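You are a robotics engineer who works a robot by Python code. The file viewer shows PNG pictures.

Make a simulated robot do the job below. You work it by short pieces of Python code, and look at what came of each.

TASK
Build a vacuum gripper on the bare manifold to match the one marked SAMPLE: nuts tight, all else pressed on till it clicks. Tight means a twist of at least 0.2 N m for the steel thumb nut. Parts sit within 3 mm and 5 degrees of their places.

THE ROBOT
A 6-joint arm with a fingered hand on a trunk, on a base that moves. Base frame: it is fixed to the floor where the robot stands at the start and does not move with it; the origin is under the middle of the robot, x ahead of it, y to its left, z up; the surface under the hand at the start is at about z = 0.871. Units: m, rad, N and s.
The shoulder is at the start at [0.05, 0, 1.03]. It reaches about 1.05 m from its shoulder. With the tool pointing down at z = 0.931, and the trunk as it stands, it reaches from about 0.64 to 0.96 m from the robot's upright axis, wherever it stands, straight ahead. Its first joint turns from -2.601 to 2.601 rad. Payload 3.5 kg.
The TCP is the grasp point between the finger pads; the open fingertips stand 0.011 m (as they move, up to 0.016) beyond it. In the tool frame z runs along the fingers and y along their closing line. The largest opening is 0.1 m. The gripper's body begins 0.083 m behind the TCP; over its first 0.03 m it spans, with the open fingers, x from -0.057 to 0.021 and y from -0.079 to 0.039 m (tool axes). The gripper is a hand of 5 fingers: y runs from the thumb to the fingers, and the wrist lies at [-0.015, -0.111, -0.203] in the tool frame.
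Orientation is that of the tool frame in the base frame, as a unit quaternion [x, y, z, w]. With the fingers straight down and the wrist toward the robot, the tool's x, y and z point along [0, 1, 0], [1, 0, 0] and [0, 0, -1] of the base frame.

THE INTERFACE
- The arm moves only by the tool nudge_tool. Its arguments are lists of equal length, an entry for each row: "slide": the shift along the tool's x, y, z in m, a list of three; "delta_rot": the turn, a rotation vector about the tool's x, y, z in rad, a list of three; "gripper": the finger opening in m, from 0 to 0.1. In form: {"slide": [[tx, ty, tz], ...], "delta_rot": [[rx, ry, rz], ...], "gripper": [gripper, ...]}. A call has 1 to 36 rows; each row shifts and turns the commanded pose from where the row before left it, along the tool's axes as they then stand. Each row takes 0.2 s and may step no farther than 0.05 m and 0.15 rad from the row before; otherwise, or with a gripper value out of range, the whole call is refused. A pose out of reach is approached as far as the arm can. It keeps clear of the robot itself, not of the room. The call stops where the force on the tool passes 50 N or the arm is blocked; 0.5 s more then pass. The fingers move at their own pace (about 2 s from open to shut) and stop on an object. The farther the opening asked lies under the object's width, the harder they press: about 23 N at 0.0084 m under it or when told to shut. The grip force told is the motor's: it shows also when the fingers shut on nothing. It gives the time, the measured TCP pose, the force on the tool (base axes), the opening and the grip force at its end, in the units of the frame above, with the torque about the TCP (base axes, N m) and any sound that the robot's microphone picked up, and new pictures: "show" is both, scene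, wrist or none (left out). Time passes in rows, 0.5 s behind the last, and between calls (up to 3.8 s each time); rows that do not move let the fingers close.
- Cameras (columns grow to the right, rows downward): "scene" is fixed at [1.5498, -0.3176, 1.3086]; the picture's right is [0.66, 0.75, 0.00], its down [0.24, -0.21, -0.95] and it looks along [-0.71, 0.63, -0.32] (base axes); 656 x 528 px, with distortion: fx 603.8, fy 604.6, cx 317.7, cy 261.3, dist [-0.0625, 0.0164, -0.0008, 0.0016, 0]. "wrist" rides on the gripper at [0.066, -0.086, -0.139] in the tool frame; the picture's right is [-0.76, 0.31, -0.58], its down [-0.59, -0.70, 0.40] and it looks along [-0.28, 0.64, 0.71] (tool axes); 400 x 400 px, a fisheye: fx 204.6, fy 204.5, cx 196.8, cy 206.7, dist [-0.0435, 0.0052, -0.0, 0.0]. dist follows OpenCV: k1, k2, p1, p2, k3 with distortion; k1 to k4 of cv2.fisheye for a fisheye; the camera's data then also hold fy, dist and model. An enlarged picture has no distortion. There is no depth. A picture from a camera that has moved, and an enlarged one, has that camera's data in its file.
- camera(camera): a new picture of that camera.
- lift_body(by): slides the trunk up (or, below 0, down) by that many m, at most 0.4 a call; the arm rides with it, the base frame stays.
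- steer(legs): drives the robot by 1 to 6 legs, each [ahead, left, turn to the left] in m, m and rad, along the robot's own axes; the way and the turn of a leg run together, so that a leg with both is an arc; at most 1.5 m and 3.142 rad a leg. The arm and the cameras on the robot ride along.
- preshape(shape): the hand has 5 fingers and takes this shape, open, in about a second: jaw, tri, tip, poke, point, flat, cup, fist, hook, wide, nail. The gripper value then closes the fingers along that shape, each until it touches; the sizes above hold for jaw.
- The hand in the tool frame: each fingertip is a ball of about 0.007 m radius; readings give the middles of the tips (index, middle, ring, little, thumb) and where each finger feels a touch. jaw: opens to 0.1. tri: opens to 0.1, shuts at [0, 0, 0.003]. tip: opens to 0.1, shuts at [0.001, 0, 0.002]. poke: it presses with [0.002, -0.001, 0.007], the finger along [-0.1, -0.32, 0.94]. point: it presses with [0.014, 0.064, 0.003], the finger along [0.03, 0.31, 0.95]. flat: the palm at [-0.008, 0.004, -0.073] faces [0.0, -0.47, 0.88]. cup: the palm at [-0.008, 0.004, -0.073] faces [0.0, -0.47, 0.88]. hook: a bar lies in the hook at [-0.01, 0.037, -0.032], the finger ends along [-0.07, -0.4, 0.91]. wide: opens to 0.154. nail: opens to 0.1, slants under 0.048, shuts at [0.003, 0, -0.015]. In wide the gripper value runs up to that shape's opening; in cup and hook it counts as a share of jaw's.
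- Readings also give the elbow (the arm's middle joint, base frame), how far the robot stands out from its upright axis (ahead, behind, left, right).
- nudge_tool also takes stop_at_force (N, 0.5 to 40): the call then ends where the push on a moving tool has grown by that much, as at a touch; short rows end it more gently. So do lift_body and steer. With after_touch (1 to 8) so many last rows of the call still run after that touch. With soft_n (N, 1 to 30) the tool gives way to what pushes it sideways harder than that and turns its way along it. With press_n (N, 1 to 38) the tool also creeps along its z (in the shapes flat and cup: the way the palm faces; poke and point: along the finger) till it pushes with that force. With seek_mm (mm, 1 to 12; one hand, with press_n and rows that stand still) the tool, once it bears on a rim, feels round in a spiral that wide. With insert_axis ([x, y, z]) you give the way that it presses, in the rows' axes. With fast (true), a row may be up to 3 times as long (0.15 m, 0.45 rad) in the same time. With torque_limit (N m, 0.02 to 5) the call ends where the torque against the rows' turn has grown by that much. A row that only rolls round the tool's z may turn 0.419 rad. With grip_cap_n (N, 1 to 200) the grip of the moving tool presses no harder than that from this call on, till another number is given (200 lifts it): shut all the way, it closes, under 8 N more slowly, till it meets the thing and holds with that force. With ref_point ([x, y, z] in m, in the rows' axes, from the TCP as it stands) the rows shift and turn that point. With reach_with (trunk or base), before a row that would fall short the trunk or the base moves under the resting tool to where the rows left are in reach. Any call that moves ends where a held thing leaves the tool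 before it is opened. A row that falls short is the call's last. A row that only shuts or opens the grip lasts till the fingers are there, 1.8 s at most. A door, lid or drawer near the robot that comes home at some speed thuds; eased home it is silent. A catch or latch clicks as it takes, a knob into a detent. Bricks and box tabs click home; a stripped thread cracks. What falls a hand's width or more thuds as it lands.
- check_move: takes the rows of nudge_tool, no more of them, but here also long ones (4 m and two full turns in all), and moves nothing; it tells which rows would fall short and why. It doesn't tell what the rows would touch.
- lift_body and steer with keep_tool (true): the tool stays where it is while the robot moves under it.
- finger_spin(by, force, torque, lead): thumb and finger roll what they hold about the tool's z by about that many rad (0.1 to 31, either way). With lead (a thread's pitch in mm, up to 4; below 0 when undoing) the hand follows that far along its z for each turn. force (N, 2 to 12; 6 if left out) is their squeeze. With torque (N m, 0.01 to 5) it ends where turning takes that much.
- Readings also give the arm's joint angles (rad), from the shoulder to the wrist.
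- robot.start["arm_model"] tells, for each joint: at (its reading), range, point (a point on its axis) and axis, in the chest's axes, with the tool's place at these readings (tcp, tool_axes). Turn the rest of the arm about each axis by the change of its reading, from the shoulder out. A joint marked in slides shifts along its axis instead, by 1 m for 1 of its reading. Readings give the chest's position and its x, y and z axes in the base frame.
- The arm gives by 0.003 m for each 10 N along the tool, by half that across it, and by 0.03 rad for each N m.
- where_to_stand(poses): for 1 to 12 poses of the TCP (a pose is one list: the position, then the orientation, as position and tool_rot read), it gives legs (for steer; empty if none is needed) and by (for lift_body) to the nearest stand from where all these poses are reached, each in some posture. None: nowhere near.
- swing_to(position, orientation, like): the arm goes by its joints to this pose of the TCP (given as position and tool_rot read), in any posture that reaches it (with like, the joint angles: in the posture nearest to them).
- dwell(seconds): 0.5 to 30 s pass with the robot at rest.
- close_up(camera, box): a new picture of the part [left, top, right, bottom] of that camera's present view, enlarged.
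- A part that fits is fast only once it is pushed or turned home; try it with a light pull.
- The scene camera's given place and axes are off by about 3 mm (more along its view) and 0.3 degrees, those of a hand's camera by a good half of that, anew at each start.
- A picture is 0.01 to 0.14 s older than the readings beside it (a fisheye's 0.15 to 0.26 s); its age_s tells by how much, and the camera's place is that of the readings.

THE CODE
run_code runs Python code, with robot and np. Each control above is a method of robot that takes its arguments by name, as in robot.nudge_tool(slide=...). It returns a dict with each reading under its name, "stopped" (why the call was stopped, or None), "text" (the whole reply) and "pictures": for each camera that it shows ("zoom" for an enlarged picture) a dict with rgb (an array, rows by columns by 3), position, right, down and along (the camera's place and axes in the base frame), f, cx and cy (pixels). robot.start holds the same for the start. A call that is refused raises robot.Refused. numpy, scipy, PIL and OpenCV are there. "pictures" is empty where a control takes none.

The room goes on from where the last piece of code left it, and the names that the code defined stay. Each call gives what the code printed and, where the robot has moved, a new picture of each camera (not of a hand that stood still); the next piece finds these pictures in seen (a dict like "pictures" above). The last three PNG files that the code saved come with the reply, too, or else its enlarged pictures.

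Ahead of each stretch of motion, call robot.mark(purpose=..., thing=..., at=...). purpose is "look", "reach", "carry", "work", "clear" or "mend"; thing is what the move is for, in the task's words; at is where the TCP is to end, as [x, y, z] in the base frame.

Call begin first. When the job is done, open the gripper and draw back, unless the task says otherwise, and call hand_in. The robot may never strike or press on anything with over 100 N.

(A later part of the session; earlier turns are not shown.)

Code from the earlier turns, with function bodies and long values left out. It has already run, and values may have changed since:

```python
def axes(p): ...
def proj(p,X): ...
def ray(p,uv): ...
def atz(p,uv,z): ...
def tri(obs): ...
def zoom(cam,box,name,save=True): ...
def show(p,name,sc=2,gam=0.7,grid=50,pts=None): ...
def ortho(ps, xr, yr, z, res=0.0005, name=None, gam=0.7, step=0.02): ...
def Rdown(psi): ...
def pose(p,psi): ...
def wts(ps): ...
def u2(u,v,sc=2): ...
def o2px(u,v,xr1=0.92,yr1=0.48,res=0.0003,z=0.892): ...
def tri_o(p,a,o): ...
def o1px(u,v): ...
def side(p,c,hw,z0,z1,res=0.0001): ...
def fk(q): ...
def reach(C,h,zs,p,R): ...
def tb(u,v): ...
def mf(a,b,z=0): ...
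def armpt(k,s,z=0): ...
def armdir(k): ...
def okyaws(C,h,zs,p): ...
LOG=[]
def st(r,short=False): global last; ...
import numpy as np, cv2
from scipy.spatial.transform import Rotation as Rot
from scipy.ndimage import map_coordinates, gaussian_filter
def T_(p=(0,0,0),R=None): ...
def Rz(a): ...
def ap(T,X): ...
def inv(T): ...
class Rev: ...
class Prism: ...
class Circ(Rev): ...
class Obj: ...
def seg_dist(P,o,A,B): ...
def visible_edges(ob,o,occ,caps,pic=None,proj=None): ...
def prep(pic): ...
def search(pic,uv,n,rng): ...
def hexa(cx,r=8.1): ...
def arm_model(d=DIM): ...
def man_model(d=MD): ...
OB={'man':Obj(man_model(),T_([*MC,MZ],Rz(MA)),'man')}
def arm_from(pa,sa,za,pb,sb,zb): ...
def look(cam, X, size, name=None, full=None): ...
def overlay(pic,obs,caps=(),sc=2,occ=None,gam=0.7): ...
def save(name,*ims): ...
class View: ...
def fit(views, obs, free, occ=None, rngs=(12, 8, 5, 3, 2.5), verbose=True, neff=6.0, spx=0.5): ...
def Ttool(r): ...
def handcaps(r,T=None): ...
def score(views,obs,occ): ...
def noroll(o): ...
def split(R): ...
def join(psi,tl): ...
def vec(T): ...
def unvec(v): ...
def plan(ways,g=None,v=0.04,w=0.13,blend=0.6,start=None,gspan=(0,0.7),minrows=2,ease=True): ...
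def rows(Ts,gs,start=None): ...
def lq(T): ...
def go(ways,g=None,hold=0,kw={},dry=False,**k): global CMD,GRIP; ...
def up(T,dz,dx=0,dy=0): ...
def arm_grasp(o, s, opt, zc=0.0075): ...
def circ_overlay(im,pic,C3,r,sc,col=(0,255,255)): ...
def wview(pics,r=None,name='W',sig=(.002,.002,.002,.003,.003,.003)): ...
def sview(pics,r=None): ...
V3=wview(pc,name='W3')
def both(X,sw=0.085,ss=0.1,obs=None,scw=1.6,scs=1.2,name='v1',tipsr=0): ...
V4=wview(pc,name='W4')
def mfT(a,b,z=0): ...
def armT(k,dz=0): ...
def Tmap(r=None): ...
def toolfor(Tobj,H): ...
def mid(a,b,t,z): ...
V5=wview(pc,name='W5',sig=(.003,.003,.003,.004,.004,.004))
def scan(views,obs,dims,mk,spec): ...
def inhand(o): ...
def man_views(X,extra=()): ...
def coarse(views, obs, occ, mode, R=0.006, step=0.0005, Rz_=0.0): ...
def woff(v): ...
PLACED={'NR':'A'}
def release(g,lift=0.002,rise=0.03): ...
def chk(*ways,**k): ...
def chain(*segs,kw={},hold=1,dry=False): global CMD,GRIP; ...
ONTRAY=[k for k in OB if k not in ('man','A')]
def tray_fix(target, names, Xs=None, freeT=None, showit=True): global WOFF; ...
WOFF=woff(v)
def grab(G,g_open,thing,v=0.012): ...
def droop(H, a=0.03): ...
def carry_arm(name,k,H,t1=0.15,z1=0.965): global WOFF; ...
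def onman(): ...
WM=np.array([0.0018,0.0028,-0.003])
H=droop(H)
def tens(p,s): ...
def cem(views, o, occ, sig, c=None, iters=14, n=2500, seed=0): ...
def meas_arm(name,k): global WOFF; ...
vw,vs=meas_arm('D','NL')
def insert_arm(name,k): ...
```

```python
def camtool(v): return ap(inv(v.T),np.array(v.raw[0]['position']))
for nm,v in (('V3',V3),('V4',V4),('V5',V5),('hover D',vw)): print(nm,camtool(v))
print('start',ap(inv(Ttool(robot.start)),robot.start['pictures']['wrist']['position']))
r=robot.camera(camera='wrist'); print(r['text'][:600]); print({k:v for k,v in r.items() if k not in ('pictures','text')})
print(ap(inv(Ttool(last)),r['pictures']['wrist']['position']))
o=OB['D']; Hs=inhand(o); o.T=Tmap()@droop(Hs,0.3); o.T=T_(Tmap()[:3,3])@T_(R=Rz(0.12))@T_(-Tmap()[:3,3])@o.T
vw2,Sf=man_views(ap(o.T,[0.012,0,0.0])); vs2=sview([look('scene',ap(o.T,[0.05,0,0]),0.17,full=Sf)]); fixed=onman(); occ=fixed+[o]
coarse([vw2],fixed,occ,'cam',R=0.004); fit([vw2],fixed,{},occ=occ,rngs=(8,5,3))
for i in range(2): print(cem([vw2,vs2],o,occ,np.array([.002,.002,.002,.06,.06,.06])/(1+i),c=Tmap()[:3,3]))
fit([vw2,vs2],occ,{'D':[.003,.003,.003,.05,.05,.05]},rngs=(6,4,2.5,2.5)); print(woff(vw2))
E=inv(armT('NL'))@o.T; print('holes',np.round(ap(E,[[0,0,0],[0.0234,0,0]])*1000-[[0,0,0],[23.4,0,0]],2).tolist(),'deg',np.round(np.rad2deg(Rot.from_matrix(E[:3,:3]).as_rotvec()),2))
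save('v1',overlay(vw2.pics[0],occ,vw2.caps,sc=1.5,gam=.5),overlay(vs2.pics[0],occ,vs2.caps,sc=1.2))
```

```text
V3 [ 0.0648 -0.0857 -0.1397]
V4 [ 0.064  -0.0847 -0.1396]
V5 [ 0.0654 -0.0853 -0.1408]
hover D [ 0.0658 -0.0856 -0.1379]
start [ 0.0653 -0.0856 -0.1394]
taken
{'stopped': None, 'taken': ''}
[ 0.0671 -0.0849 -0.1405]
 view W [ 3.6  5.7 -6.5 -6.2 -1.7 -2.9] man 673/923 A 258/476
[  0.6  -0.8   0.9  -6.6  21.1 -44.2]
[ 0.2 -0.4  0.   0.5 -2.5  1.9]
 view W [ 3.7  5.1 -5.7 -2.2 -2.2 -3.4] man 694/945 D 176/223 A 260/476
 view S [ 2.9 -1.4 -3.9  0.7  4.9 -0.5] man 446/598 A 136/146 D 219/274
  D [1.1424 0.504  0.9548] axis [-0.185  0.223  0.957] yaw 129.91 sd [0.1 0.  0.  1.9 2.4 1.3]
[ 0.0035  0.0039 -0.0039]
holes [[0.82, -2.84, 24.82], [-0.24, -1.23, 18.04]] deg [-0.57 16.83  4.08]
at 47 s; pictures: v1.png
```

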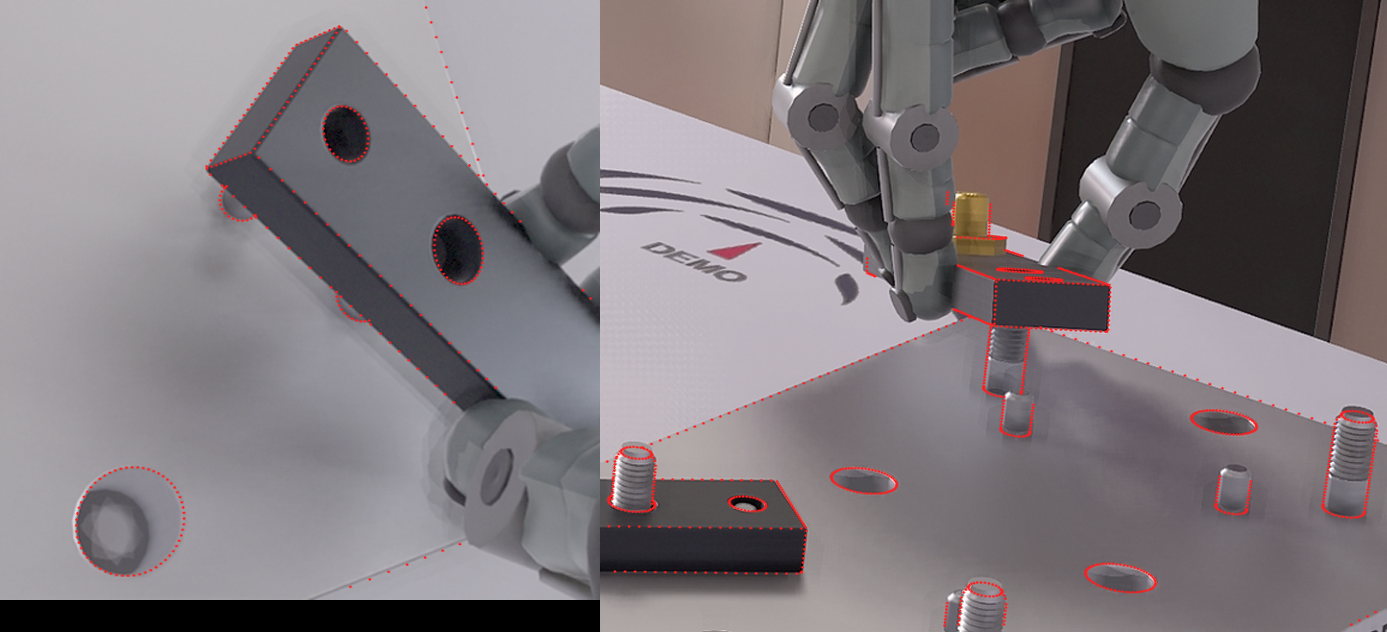

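```python
WOFF=woff(vw2); Hh=inhand(OB['D']); print(Hh)
robot.mark(purpose='mend',thing='arm',at=[float(x) for x in toolfor(armT('NL',0.0235),Hh)[:3,3]])
T=Ttool(last)
r=chain(([up(T,0.004),toolfor(armT('NL',0.0235),Hh)],None,dict(v=0.004,w=0.06,blend=0.5)))
OB['D'].T=Tmap()@Hh
vw,vs=meas_arm('D','NL')
```

```text
[[-0.9605 -0.0115 -0.2779  0.0498]
 [-0.013   0.9999  0.0034  0.0005]
 [ 0.2778  0.0069 -0.9606 -0.0043]
 [ 0.      0.      0.      1.    ]]
t 49.4 p [1.1108, 0.5376, 0.9668] psi -143.25 z [-0.1714  0.2233 -0.9596] F [0.7, 0.1, -1.8] M [-0.01, 0.0, 0.0] op 0.015 gf 22.8 stopped None
   rows 10 err mm [ 2.5  0.1 -0.2] mrad [2.7 2.6 3.5] {'touch': [[0.0081, 0.0124, 0.0037], [-0.0094, 0.0114, 0.0026], None, None, [0.0008, -0.0128, 0.0025]]}
cem [ -1.7  -0.3   0.9  -5.   11.3 -26.7]
 view W [  3.4   7.1  -3.3  -8.6 -11.9   2.2] man 636/939 D 195/214 A 382/586
 view S [ 2.9 -1.4 -3.9  0.7  4.9 -0.5] man 347/457 A 101/109 D 288/368
  D [1.1412 0.5013 0.954 ] axis [ 0.005 -0.003  1.   ] yaw 124.34 sd [0.  0.  0.  1.9 3.  0.6]
WOFF [ 4.5  4.2 -3.4]
holes [[-0.68, -0.25, 24.02], [-0.68, -0.85, 24.15]] deg [ 0.16 -0.31 -1.46]
at 49 s; pictures: scene, wrist, v1.png
```

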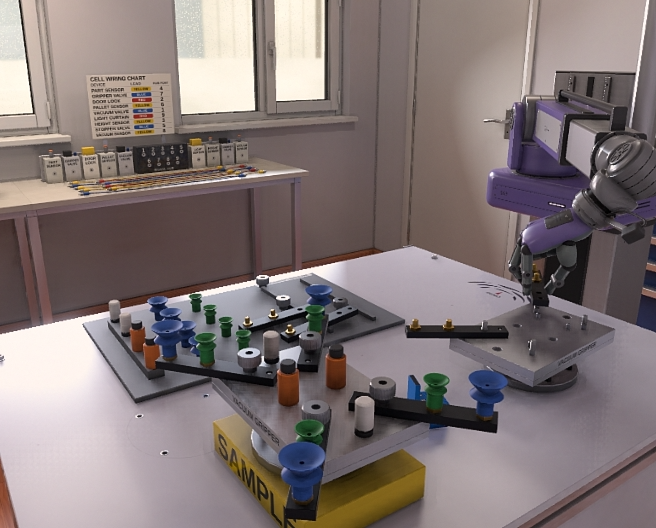

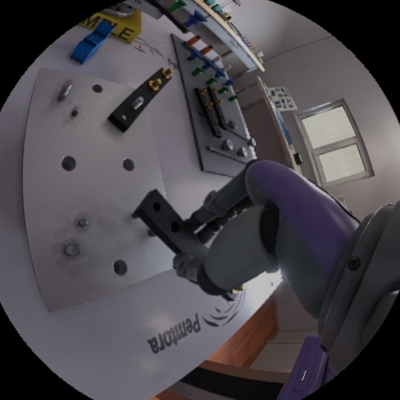

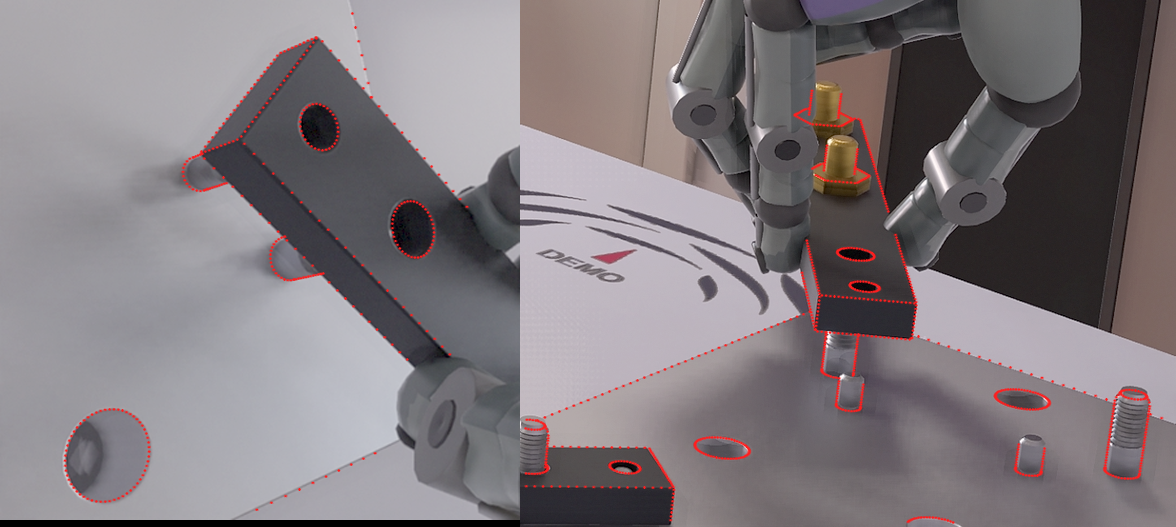

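```python
def insert_arm(name,k,zend=-0.001,f=3,v=0.002):
    Hh=inhand(OB[name]); robot.mark(purpose='carry',thing='arm',at=[float(x) for x in toolfor(armT(k),Hh)[:3,3]])
    z0=(inv(armT(k))@OB[name].T)[2,3]; z1=min(z0,0.0232)
    r=chain(([toolfor(armT(k,z1),Hh)],None,dict(v=0.002,w=0.02,minrows=2)),([toolfor(armT(k,zend),Hh)],None,dict(v=v)),hold=0,kw=dict(stop_at_force=f))
    OB[name].T=Tmap()@Hh; E=inv(armT(k))@OB[name].T; print('by readings',np.round(ap(E,[[0,0,0],[0.0234,0,0]])*1000-[[0,0,0],[23.4,0,0]],2).tolist())
    both(ap(OB[name].T,[0.02,0,0.005]),sw=0.09,obs=[],ss=0.17,scw=1.3,scs=1)
insert_arm('D','NL',zend=0.001)
```

```text
t 53.0 p [1.1094, 0.5362, 0.9478] psi -141.46 z [-0.1706  0.212  -0.9623] F [0.2, -0.1, 0.4] M [-0.05, -0.06, 0.03] op 0.0157 gf 22.8 stopped stopped in row 15: the force on the tool changed by as much as was asked; the commanded pose now lies on the row's line, as far along as the tool got
   rows 16 err mm [ 0.3 -1.2  4.3] mrad [-3.3 -2.5  5.8] {'touch': [[0.0074, 0.0111, 0.0037], [-0.0092, 0.0113, 0.0027], None, None, [0.0002, -0.0127, 0.0029]], 'stopped in row 15': "the force on the tool changed by as much as was asked; the commanded pose now lies on the row's line, as far along as the tool got"}
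by readings [[-1.14, 0.17, 5.48], [-1.14, 0.31, 5.38]]
at 53 s; pictures: scene, wrist, v1.png
```

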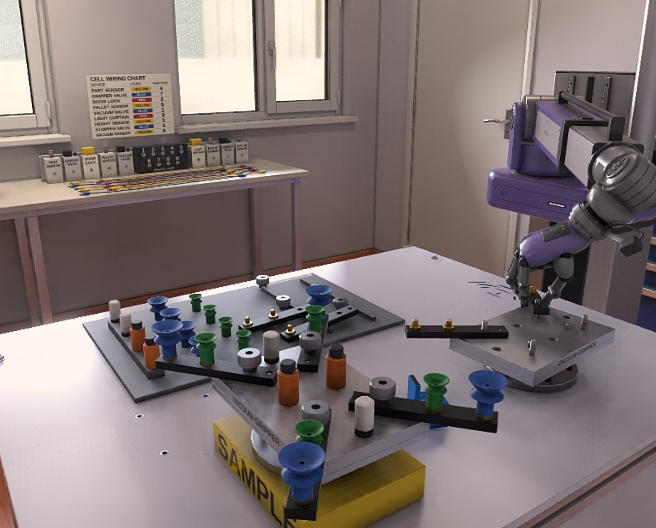

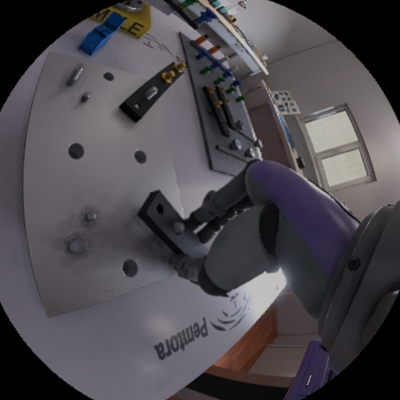

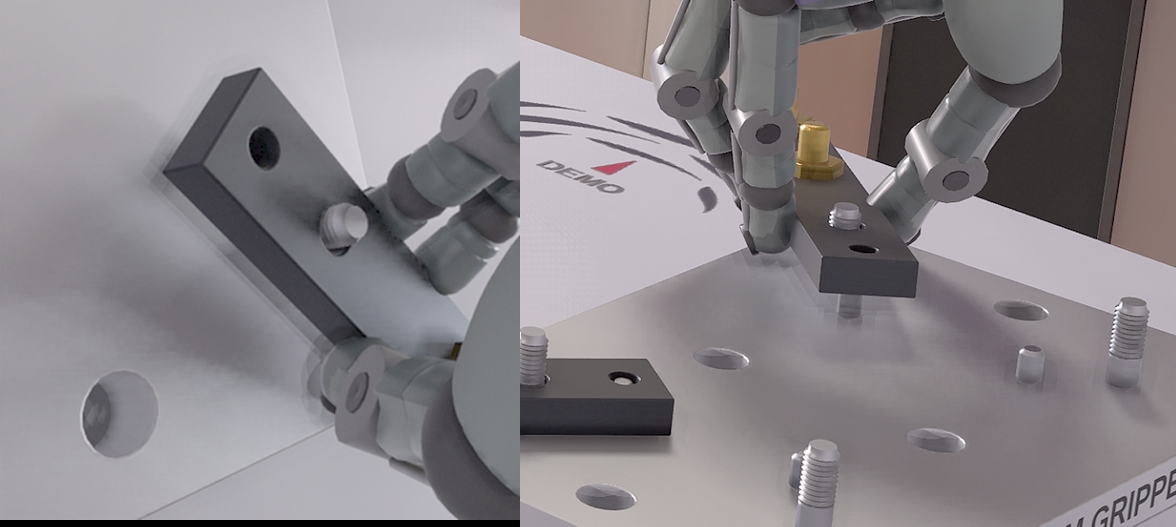

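```python
vw,vs=meas_arm('D','NL'); print(inhand(OB['D']))
```

```text
cem [  0.8   3.4  -1.8 -77.6 -71.7  50.9]
 view W [ 2.7  3.8 -4.2 -0.9  0.9 -3.5] man 602/872 D 200/220 A 285/528
 view S [ 2.9 -1.4 -3.9  0.7  4.9 -0.5] man 426/604 A 134/146 D 237/279
  D [1.1424 0.5031 0.9391] axis [-0.08   0.072  0.994] yaw 128.93 sd [0.  0.  0.  2.  2.9 0.7]
WOFF [ 2.6  2.5 -2.3]
holes [[0.07, -2.3, 9.15], [-0.1, -1.03, 6.67]] deg [-1.11  6.07  3.18]
[[-0.9279  0.0131 -0.3726  0.0468]
 [ 0.0067  0.9998  0.0185 -0.0016]
 [ 0.3728  0.0147 -0.9278 -0.0066]
 [ 0.      0.      0.      1.    ]]
at 53 s; pictures: v1.png
```

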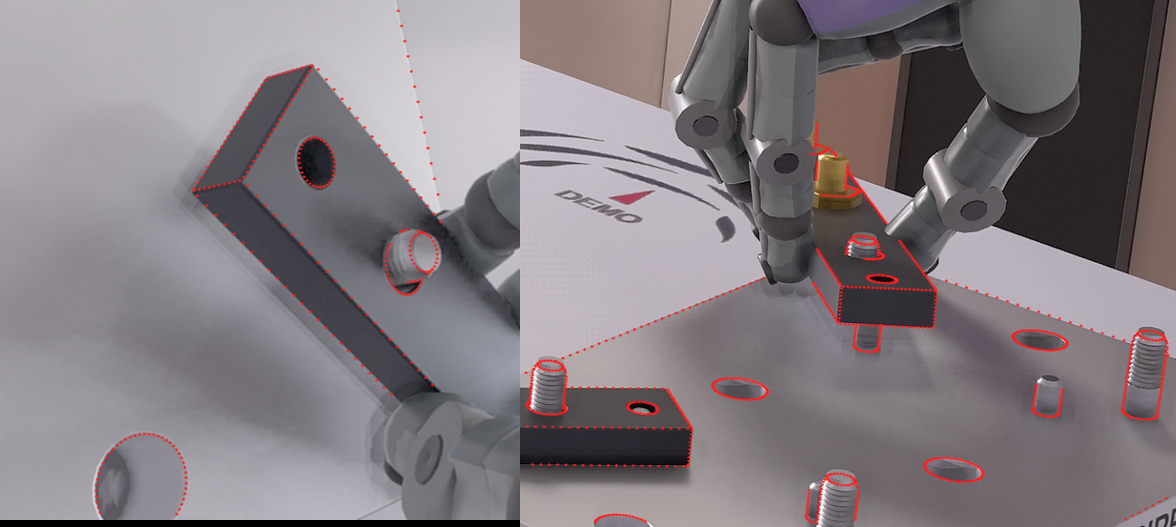

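```python
Hh=inhand(OB['D']); Tt=toolfor(armT('NL',0.0095)@T_([0,-0.0004,0]),Hh)
robot.mark(purpose='mend',thing='arm',at=[float(x) for x in Tt[:3,3]])
r=chain(([Tt],None,dict(v=0.002,w=0.035)))
OB['D'].T=Tmap()@Hh
vw,vs=meas_arm('D','NL')
```

```text
t 54.7 p [1.1099, 0.535, 0.9526] psi -144.92 z [-0.2316  0.3023 -0.9247] F [0.7, 0.7, -1.4] M [0.01, 0.01, 0.03] op 0.0158 gf 22.9 stopped None
   rows 7 err mm [-0.7 -1.  -0.5] mrad [ 7.7  3.7 -6. ] {'touch': [[0.0076, 0.0105, 0.0036], [-0.0087, 0.0118, 0.0032], None, None, [-0.0002, -0.0128, 0.0031]]}
cem [ 0.3  0.6  0.9 50.5 58.5 -8. ]
 view W [ 3.4  3.4 -3.6  2.8 -2.4 -3.7] man 627/900 D 220/247 A 320/640
 view S [ 2.9 -1.4 -3.9  0.7  4.9 -0.5] man 410/552 A 136/146 D 274/359
  D [1.1399 0.5021 0.9356] axis [ 0.062 -0.062  0.996] yaw 124.85 sd [0.  0.  0.  1.9 2.9 0.7]
WOFF [ 3.7  2.4 -2.2]
holes [[0.72, 0.31, 5.64], [0.63, -0.07, 7.65]] deg [ 0.85 -4.93 -0.91]
at 55 s; pictures: scene, wrist, v1.png
```

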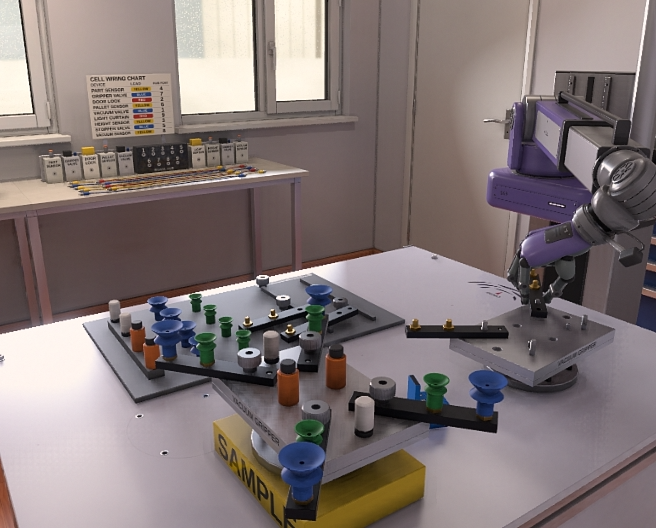

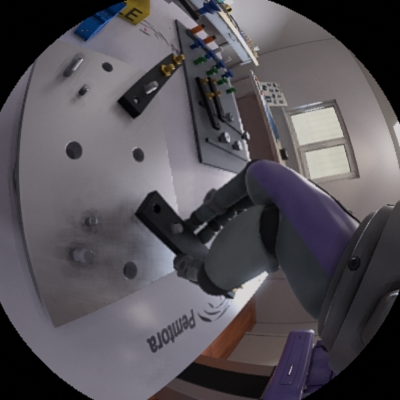

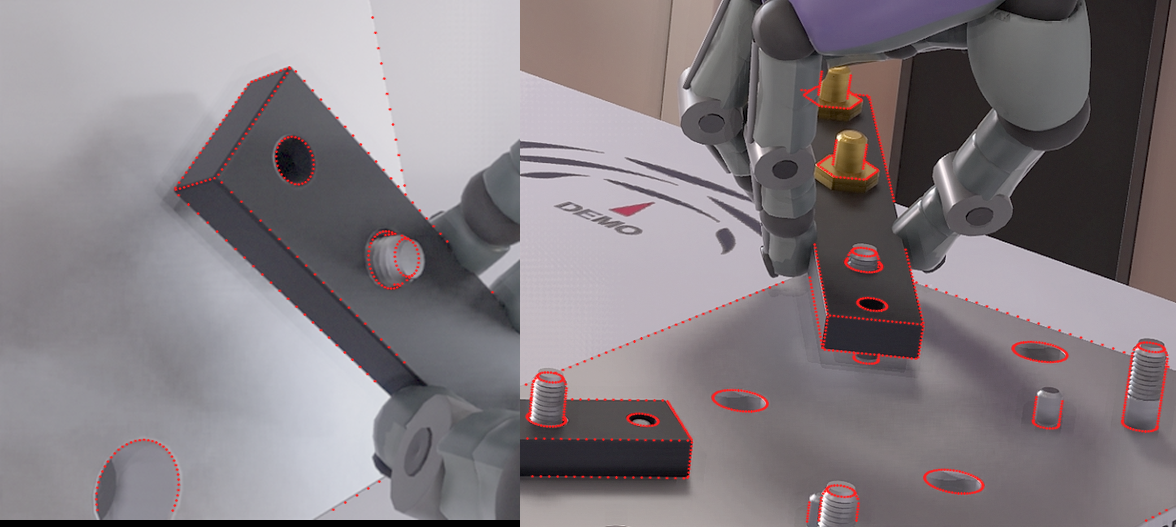

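```python
Hh=inhand(OB['D']); robot.mark(purpose='carry',thing='arm',at=[float(x) for x in toolfor(armT('NL'),Hh)[:3,3]])
r=chain(([toolfor(armT('NL',0.0052),Hh),toolfor(armT('NL',-0.0005),Hh)],None,dict(v=0.0015,w=0.03,blend=0.4)),hold=0,kw=dict(stop_at_force=4))
OB['D'].T=Tmap()@Hh
vw,vs=meas_arm('D','NL')
```

```text
t 56.7 p [1.1106, 0.5363, 0.9478] psi -143.68 z [-0.1826  0.2344 -0.9548] F [-1.3, 0.4, -0.4] M [-0.07, 0.02, 0.0] op 0.0158 gf 23.2 stopped stopped in row 7: the force on the tool changed by as much as was asked; the commanded pose now lies on the row's line, as far along as the tool got
   rows 9 err mm [1.4 1.3 5.2] mrad [-6.2  3.8  6.6] {'touch': [[0.0088, 0.0121, 0.004], [-0.0094, 0.0112, 0.003], None, None, [-0.0004, -0.0124, 0.0034]], 'stopped in row 7': "the force on the tool changed by as much as was asked; the commanded pose now lies on the row's line, as far along as the tool got"}
cem [  0.4  -2.2   0.8 -21.1  12.2 -12.2]
 view W [ 2.4  5.3 -4.9 -2.9 -0.   2.5] man 618/899 D 227/245 A 304/551
 view S [ 2.9 -1.4 -3.9  0.7  4.9 -0.5] man 434/617 A 128/137 D 273/341
  D [1.1404 0.5015 0.9347] axis [0.001 0.017 1.   ] yaw 125.33 sd [0.  0.  0.  1.9 2.9 0.6]
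WOFF [ 2.1  2.9 -3.3]
holes [[-0.01, 0.23, 4.75], [-0.01, 0.03, 4.44]] deg [ 0.62  0.74 -0.47]
at 57 s; pictures: scene, wrist, v1.png
```

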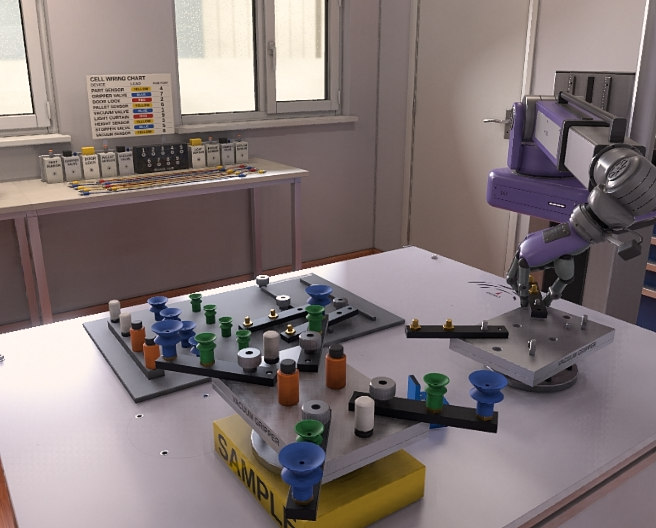

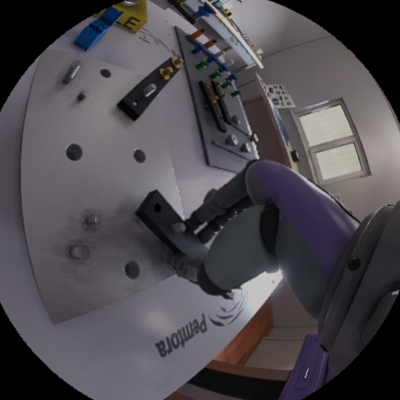

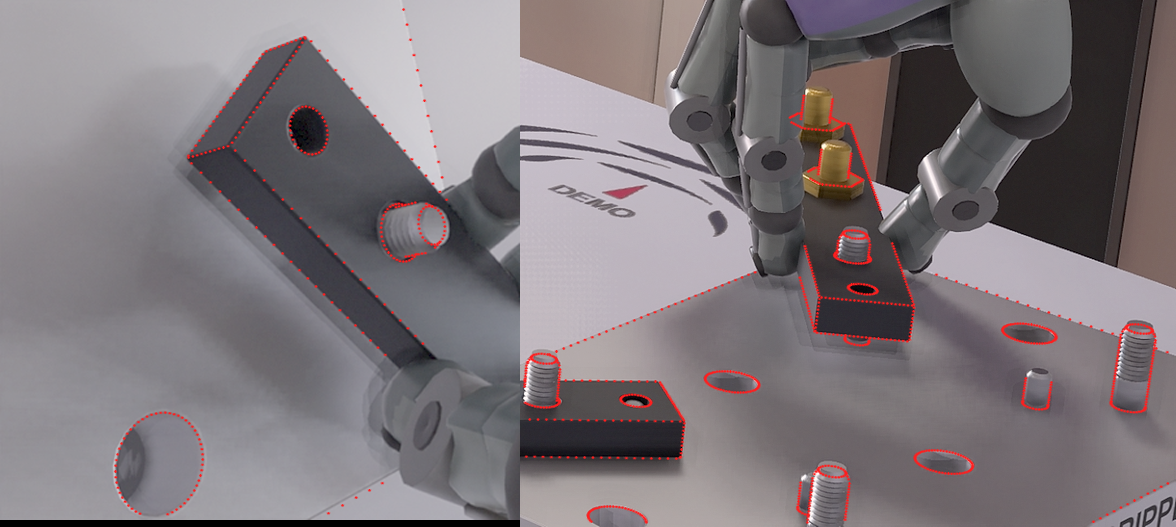

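```python
T=Ttool(last); robot.mark(purpose='clear',thing='arm',at=last['position'])
r=chain(([T],0.034,dict(minrows=1)),hold=0)
OB['D'].T=armT('NL',0.001)
vw,vs=meas_arm('D','NL')
```

```text
t 58.4 p [1.1106, 0.5363, 0.9478] psi -143.73 z [-0.1835  0.2373 -0.954 ] F [-0.1, 0.2, 0.4] M [0.02, 0.01, 0.01] op 0.036 gf 0.0 stopped None
   rows 1 err mm [0. 0. 0.] mrad [ 2.8  1.1 -1. ] {'mean force': [0.04, 0.13, 0.05]}
cem [  -0.6    1.9    2.6  -87.3 -112.6  -10.3]
 view W [ 2.3  5.2 -4.9 -1.9 -0.3  3.1] man 576/876 D 209/235 A 293/550
 view S [ 2.9 -1.4 -3.9  0.7  4.9 -0.5] man 492/658 A 131/146 D 358/418
  D [1.141  0.5021 0.9396] axis [-0.111  0.087  0.99 ] yaw 125.24 sd [0.  0.  0.  1.6 2.3 0.6]
WOFF [ 2.   2.9 -3.3]
holes [[0.1, -0.63, 9.69], [-0.12, -0.85, 6.53]] deg [-2.29  7.79 -0.4 ]
at 58 s; pictures: scene, wrist, v1.png
```

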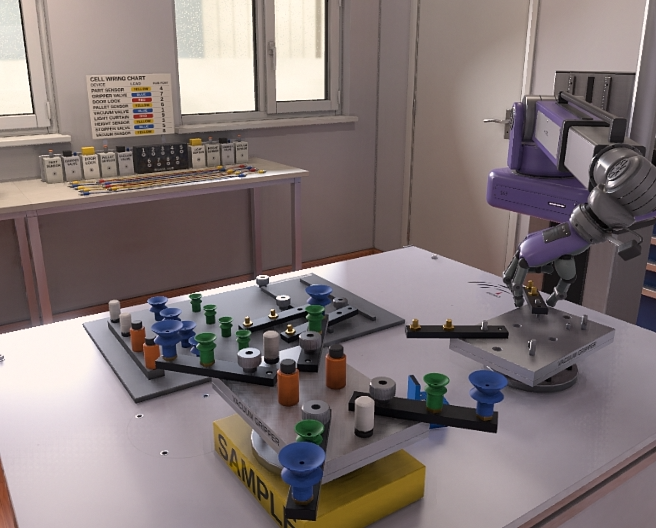

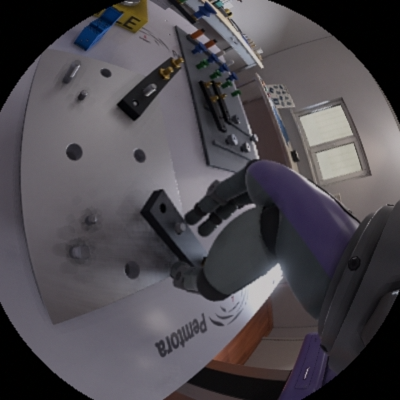

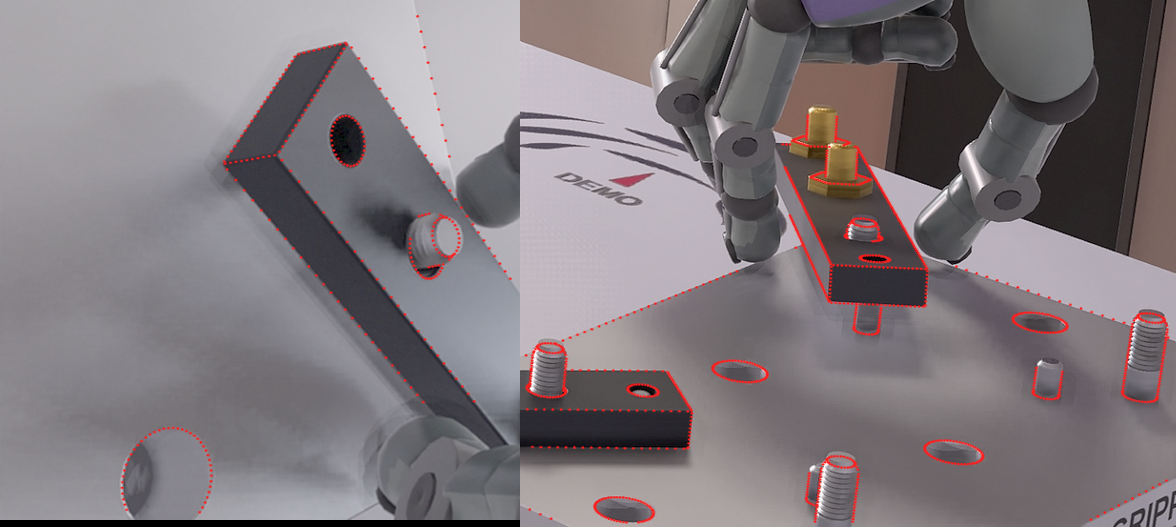

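```python
print(last['fingertips'])
A0=armT('NL'); Rl=arm_grasp(Obj([],A0),0,'ii')[:3,:3]; th_=np.array([0.0,-0.0255,0.0125])
def thumb_at(s,l,z): return T_(ap(A0,[s,l,z])-Rl@th_-WOFF,Rl)
T=Ttool(last); Ta=thumb_at(0.005,-0.002,0.026); print(T[:3,3],Ta[:3,3])
robot.mark(purpose='mend',thing='arm',at=[float(x) for x in thumb_at(0.005,-0.002,0.01)[:3,3]])
T1=T.copy(); T1[2,3]=Ta[2,3]+0.006
r=chain(([T1,up(Ta,0.006),Ta],None,dict(v=0.02,w=0.1,blend=0.3)))
vw,vs=both(ap(A0,[0.01,0,0.02]),sw=0.1,obs=[OB['D']],ss=0.17,scw=1.3,scs=1)
```

```text
[[0.0085, 0.024, 0.0044], [-0.0076, 0.0233, 0.0048], [-0.0238, -0.0169, -0.0418], [-0.0337, -0.0157, -0.0499], [-0.0006, -0.0251, 0.0029]]
[1.1106 0.5363 0.9478] [1.1165 0.4891 0.9717]
t 60.3 p [1.1153, 0.4876, 0.972] psi -144.26 z [ 0. -0. -1.] F [-0.6, 0.4, -0.2] M [0.02, 0.02, 0.02] op 0.0356 gf 0.2 stopped None
   rows 8 err mm [-1.2 -1.5  0.3] mrad [ 0.  -0.  -1.1] {}
at 60 s; pictures: scene, wrist, v1.png
```

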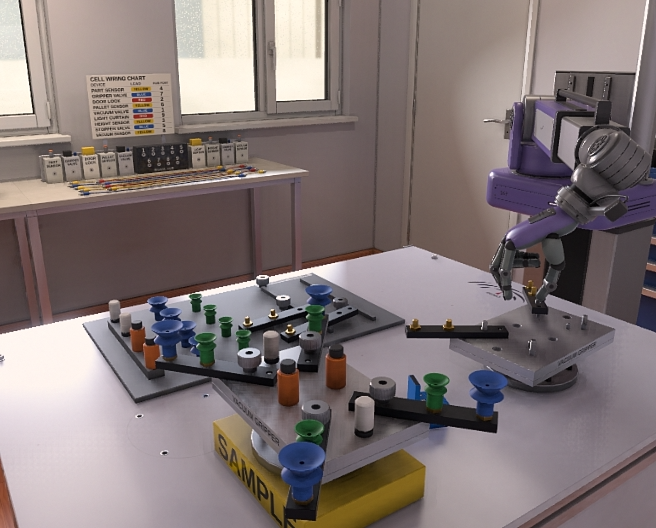

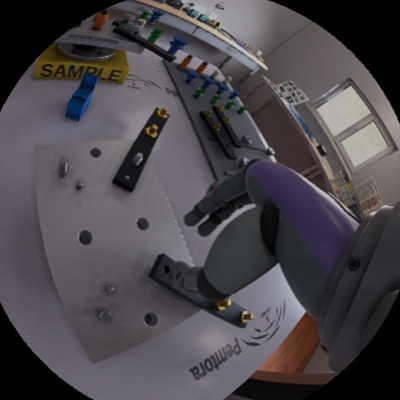

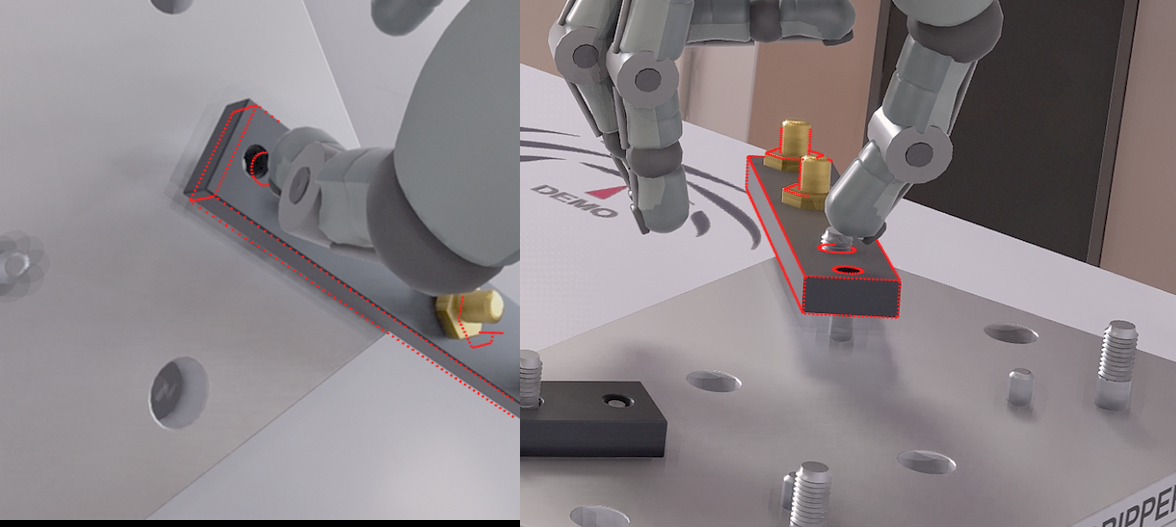

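```python
T=Ttool(last); robot.mark(purpose='mend',thing='arm',at=[float(x) for x in up(T,-0.017)[:3,3]])
r=chain(([up(T,-0.018)],None,dict(v=0.002)),hold=0,kw=dict(stop_at_force=6))
OB['D'].T=armT('NL',0.0)
vw,vs=meas_arm('D','NL')
```

```text
t 62.8 p [1.1164, 0.4891, 0.9559] psi -144.26 z [ 0.0018 -0.0009 -1.    ] F [0.0, 0.1, 4.2] M [0.09, -0.05, 0.01] op 0.0359 gf 0.2 stopped None
   rows 12 err mm [1.1 1.5 1.9] mrad [-0.9 -1.8  0. ] {'touch': [None, None, None, None, [0.0013, -0.0268, 0.0117]]}
cem [ 0.8 -0.8 -1.4  5.1 -6.2 -2.4]
 view W [ 1.7  4.6 -3.9  1.8 -5.1 -0.2] man 556/807 D 180/224 A 106/245
 view S [ 2.9 -1.4 -3.9  0.7  4.9 -0.5] man 438/589 A 131/146 D 348/418
  D [1.1413 0.5017 0.93  ] axis [-0.002  0.     1.   ] yaw 125.60 sd [0.  0.  0.1 2.  2.8 0.5]
WOFF [ 1.9  3.6 -2.4]
holes [[-0.4, -0.64, 0.07], [-0.4, -0.72, 0.04]] deg [-0.08  0.08 -0.2 ]
at 63 s; pictures: scene, wrist, v1.png
```

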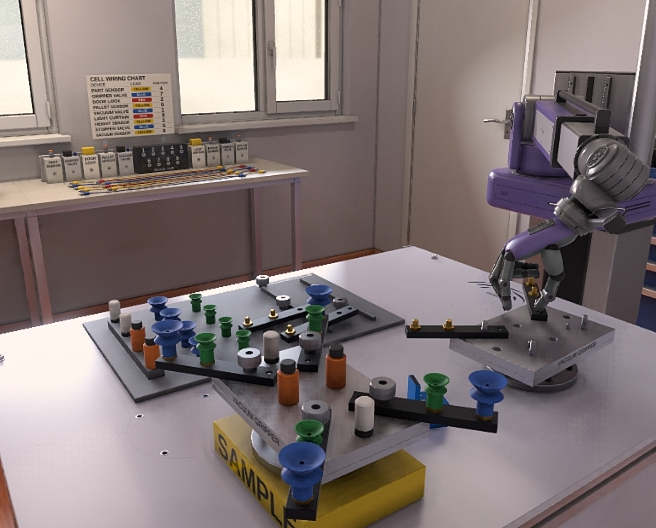

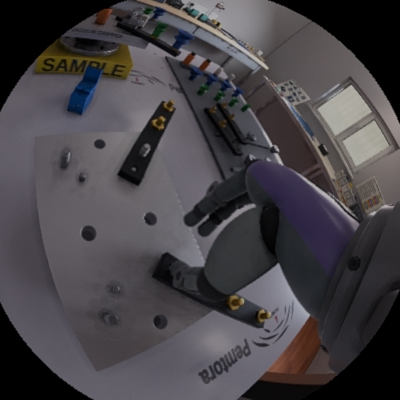

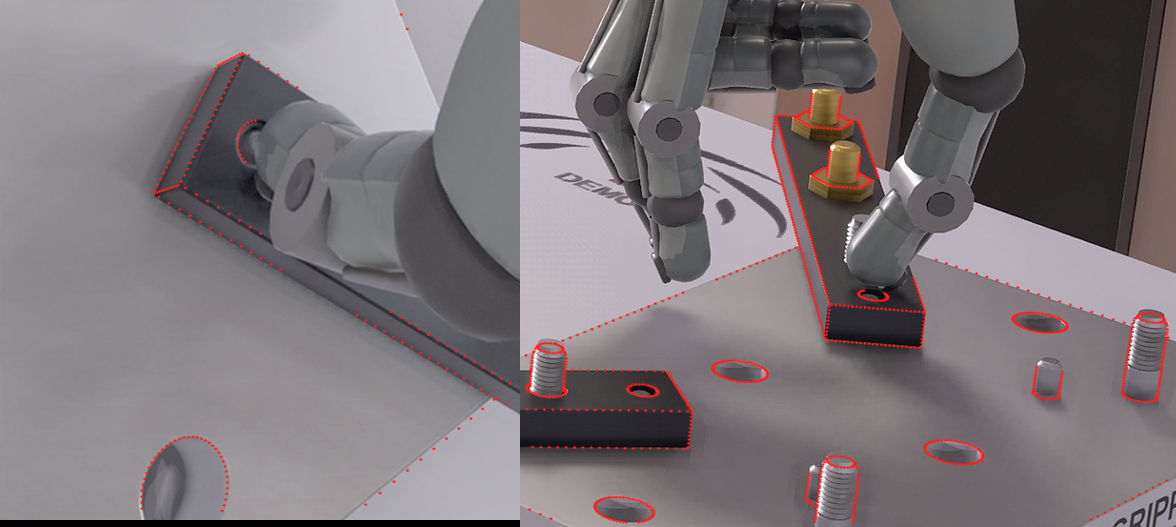

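```python
PLACED['NL']='D'
WOFF=np.array([0.0012,0.003,-0.0015])
def reach_to(G,g,thing,hov=0.03,rise=0.03,z1=0.995,z2=None,v=0.045):
    T=Ttool(last); v0=vec(T); v1=vec(G); z2=z2 or G[2,3]+hov+0.035
    robot.mark(purpose='reach',thing=thing,at=[float(x) for x in G[:3,3]])
    return chain(([up(T,rise),mid(v0,v1,0.15,max(z1,T[2,3]+rise+0.01)),mid(v0,v1,0.5,max(z1,T[2,3]+rise)),mid(v0,v1,0.92,z2),up(G,hov)],g,dict(v=v,gspan=(0.25,0.75))))
G=arm_grasp(OB['C'],0.032,'i',zc=0.009); G[:3,3]-=WOFF
r=reach_to(G,0.038,'arm')
v=tray_fix('C',['C','B','G4','G3'],Xs=[ap(OB['C'].T,[0.06,0,0.01]),ap(OB['C'].T,[0.11,0,0.01]),ap(OB['B'].T,[0.1,0,0.01]),ap(OB['G4'].T,[0,0,0.015])])
save('v2',look('scene',mfT(-0.03,0.05,0.005),0.17)['rgb'])
```

```text
t 65.9 p [0.8595, 0.3297, 0.9285] psi 173.98 z [ 0.0137  0.0983 -0.9951] F [-1.0, -0.6, -0.6] M [-0.03, 0.02, 0.03] op 0.0382 gf 0.1 stopped None
   rows 11 err mm [-2.1 -0.1 -2.2] mrad [-1.6 -3.3 -1.1] {}
coarse [-0.   1.5  0. ]
 view W [ 2.6  0.7 -5.3  3.2  4.2 -5.7] C 16/452 B 237/320 G3 125/144 G4 212/228
WOFF [ 1.3  0.8 -2.7]
at 66 s; pictures: scene, wrist, v1.png, v2.png
```

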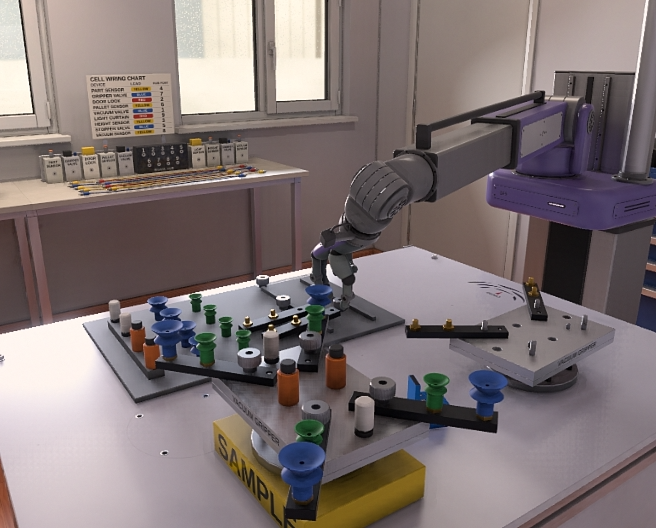

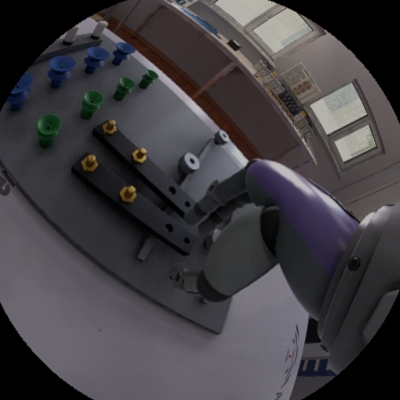

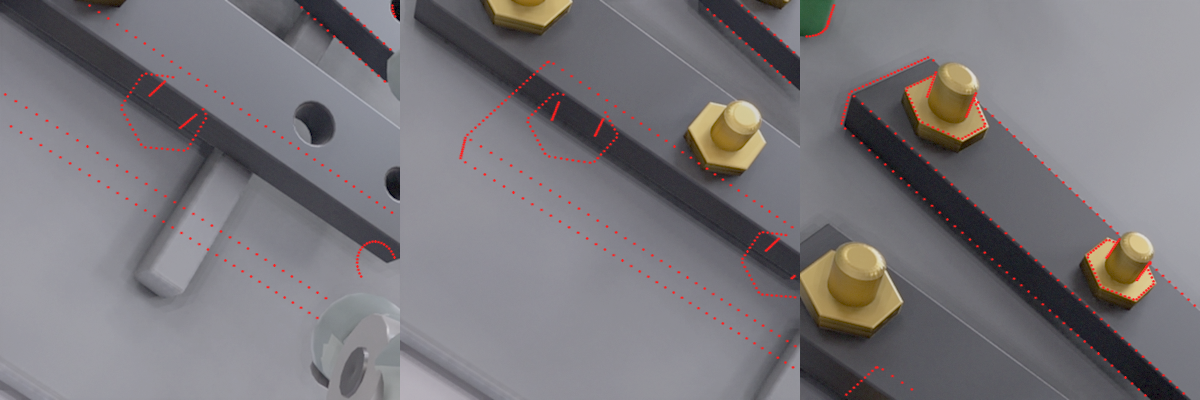

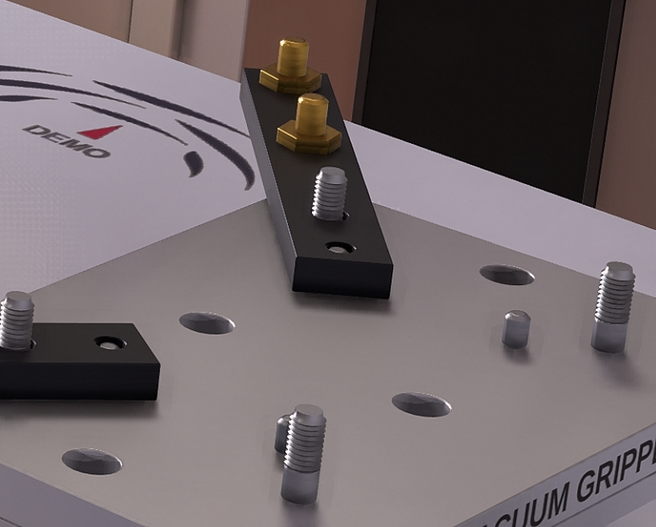

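```python
for l in LOG[-4:]: print(l['clock'],l['position'],l['joint angles'],l['chest position'],l['trunk travel left (down, up)'])
print(last['text'])
T=Ttool(LOG[-2]); v0=vec(T); v1=vec(G); hov=0.03
Ts,gs=plan([up(T,0.03),mid(v0,v1,0.15,0.996),mid(v0,v1,0.5,0.995),mid(v0,v1,0.92,G[2,3]+0.065),up(G,hov)],0.038,v=0.045,start=T)
for t in Ts: print(np.round(vec(t),4),np.round(lq(t),3))
save('v1',look('scene',[0.85,0.31,0.90],0.2)['rgb'],cv2.resize(look('wrist',[0.84,0.28,0.89],0.16)['rgb'],(527,527)))
```

```text
58.4 [1.1106, 0.5363, 0.9478] [-0.805, 1.517, 0.0, 0.168, -0.658, -1.794, 1.452] [0.8315, 1.1198, 1.1798] [-0.676, 0.034]
60.3 [1.1153, 0.4876, 0.972] [-0.768, 1.564, 0.0, 0.147, -0.646, -1.567, 1.585] [0.8314, 1.1198, 1.1798] [-0.676, 0.034]
62.8 [1.1164, 0.4891, 0.9559] [-0.768, 1.536, 0.0, 0.147, -0.644, -1.546, 1.602] [0.8313, 1.1201, 1.1799] [-0.676, 0.034]
65.9 [0.8595, 0.3297, 0.9285] [-0.321, 1.51, 0.0, 0.293, -0.595, -1.773, 1.789] [0.83, 1.1185, 1.1804] [-0.676, 0.034]
clock: 65.9
position: [0.8595, 0.3297, 0.9285]
tool_rot: [-0.668, 0.742, 0.032, 0.038]
ft_force: [-1.0, -0.6, -0.6]
moment: [-0.03, 0.02, 0.03]
opening: 0.0382
grasp_force: 0.1
shape: tri
fingertips: [[0.0091, 0.0257, 0.004], [-0.0075, 0.0262, 0.0039], [-0.0243, -0.0154, -0.0415], [-0.0335, -0.0162, -0.0494], [-0.0001, -0.0266, 0.0022]]
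joint angles: [-0.321, 1.51, 0.0, 0.293, -0.595, -1.773, 1.789]
elbow: [0.9524, 0.4097, 1.1382]
joints allow a turn about the tool's z of: [0.349, -3.142]
trunk travel left (down, up): [-0.676, 0.034]
robot x, y, heading: [0.8297, 1.12, -1.703]
stands out: [0.878, 0.333, 0.31, 0.31]
chest position: [0.83, 1.1185, 1.1804]
chest axes: [[-0.1311, -0.9914, -0.0011], [0.9914, -0.1311, -0.0012], [0.001, -0.0012, 1.0]]
[ 1.1129  0.4869  0.9673 -2.5279  0.0005 -0.0019] [0.63  1.568]
[ 1.1004  0.4791  0.9846 -2.5635  0.0054 -0.0023] [0.633 1.601]
[ 1.0676  0.4586  0.9944 -2.6571  0.0184 -0.0034] [0.646 1.642]
[ 1.0304  0.4353  0.9953 -2.7633  0.0332 -0.0046] [0.662 1.677]
[ 0.9932  0.412   0.9932 -2.8698  0.048  -0.0059] [0.682 1.709]
[ 0.9564  0.389   0.9859 -2.9748  0.0625 -0.0071] [0.704 1.737]
[ 0.9201  0.3663  0.9758 -3.0785  0.0769 -0.0083] [0.728 1.762]
[ 0.8869  0.3455  0.9602 -3.1734  0.0901 -0.0094] [0.753 1.781]
[ 0.8694  0.3346  0.9417 -3.2234  0.0971 -0.01  ] [0.768 1.78 ]
[ 0.8616  0.3298  0.9307 -3.2455  0.1001 -0.0103] [0.774 1.777]
at 66 s; pictures: v1.png
```

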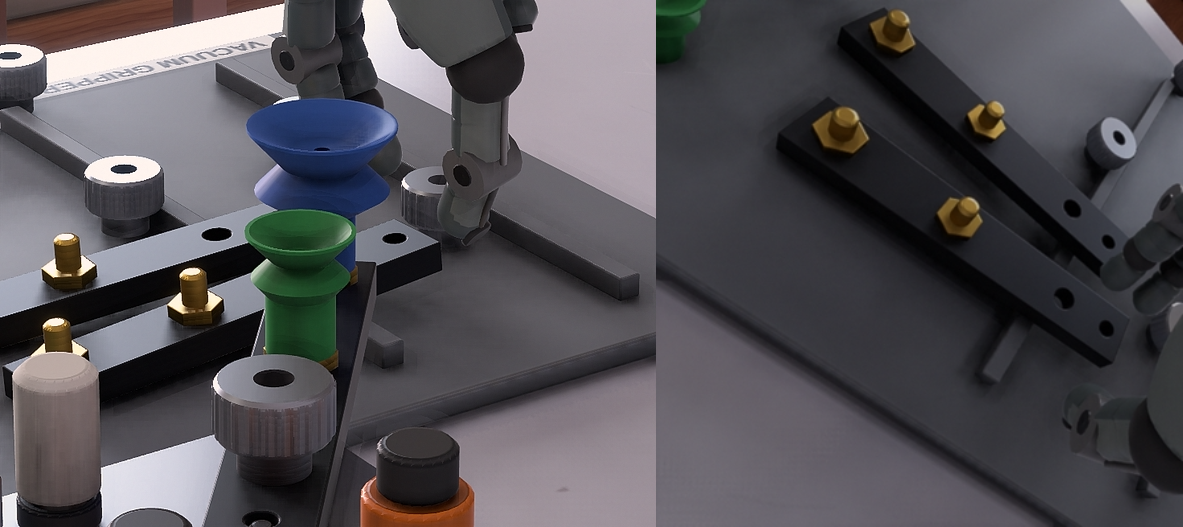

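```python
Wf=robot.camera(camera='wrist')['pictures']['wrist']
pw=v.fix(look('wrist',[0.84,0.28,0.89],0.16,full=Wf)); ps=sview([look('scene',[0.85,0.31,0.90],0.2)]).pics[0]
k=400/527.
pin,e1=tri([(ps,(394,238)),(pw,((1106-656)*k,328*k))]); n1,e2=tri([(ps,(193,272)),(pw,((968-656)*k,205*k))]); print(pin,e1,n1,e2)
Cold=OB['C'].T.copy(); OB['C'].T=arm_from(pin,0,10,n1,75.5,23.5)
vw=wview([look('wrist',X,0.07,full=Wf) for X in [ap(OB['C'].T,[s,0,0.01]) for s in (0.015,0.065,0.115)]+[ap(OB['B'].T,[s,0,0.01]) for s in (0.02,0.1)]+[ap(OB[k].T,[0,0,0.015]) for k in ('G4','N3')]]); vw.d=v.d.copy()
vs=sview([look('scene',[0.83,0.27,0.90],0.2)])
obs=[OB[k] for k in 'B C G4 G3 N3'.split()]; occ=[OB[k] for k in ONTRAY]
print(cem([vw],OB['C'],occ,[.001,.001,.0005,.01,.01,.01]))
fit([vw,vs],obs,{'B':[.002,.002,.001,.01,.003,.02],'C':[.002,.002,.001,.01,.003,.02]},occ=occ,rngs=(8,5,3,2.5)); WOFF=woff(vw); print(WOFF,'C moved',OB['C'].T[:3,3]-Cold[:3,3])
for s in (0,0.02,0.04,0.06,0.1,0.13): print(s,np.round(ap(inv(OB['B'].T),ap(OB['C'].T,[s,-0.0117,0.01]))*1000,1))
save('v1',*[overlay(vw.pics[i],obs,vw.caps,sc=1,gam=.5,occ=occ) for i in (0,2,3)])
```

```text
[0.8446 0.3418 0.8971] [0.1, 0.1] [0.8379 0.2657 0.9055] [0.28, 0.28]
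[-0.5  0.8 -0.6 10.4 -4.5 -6.5]
 view W [ 1.8  2.4 -4.1 -1.7 -1.4 -1.3] B 643/730 C 625/836 N3 289/432 G3 121/145 G4 193/228
 view S [ 2.9 -1.4 -3.9  0.7  4.9 -0.5] B 372/450 C 337/500 G4 250/288 N3 266/298
  B [0.8033 0.3316 0.8852] axis [-0.014 -0.064  0.998] yaw -100.79 sd [0.1 0.  0.1 0.8 1.6 0.9]
  C [0.8439 0.3437 0.8865] axis [-0.008 -0.074  0.997] yaw -95.38 sd [0.1 0.  0.1 0.7 1.7 0.6]
[ 0.0009  0.0016 -0.0024] C moved [-0.0224 -0.0219 -0.004 ]
0 [-18.4  26.   10. ]
0.02 [ 1.5 27.9  9.8]
0.04 [21.4 29.8  9.6]
0.06 [41.4 31.7  9.5]
0.1 [81.2 35.4  9.1]
0.13 [111.   38.3   8.8]
at 66 s; pictures: v1.png
```

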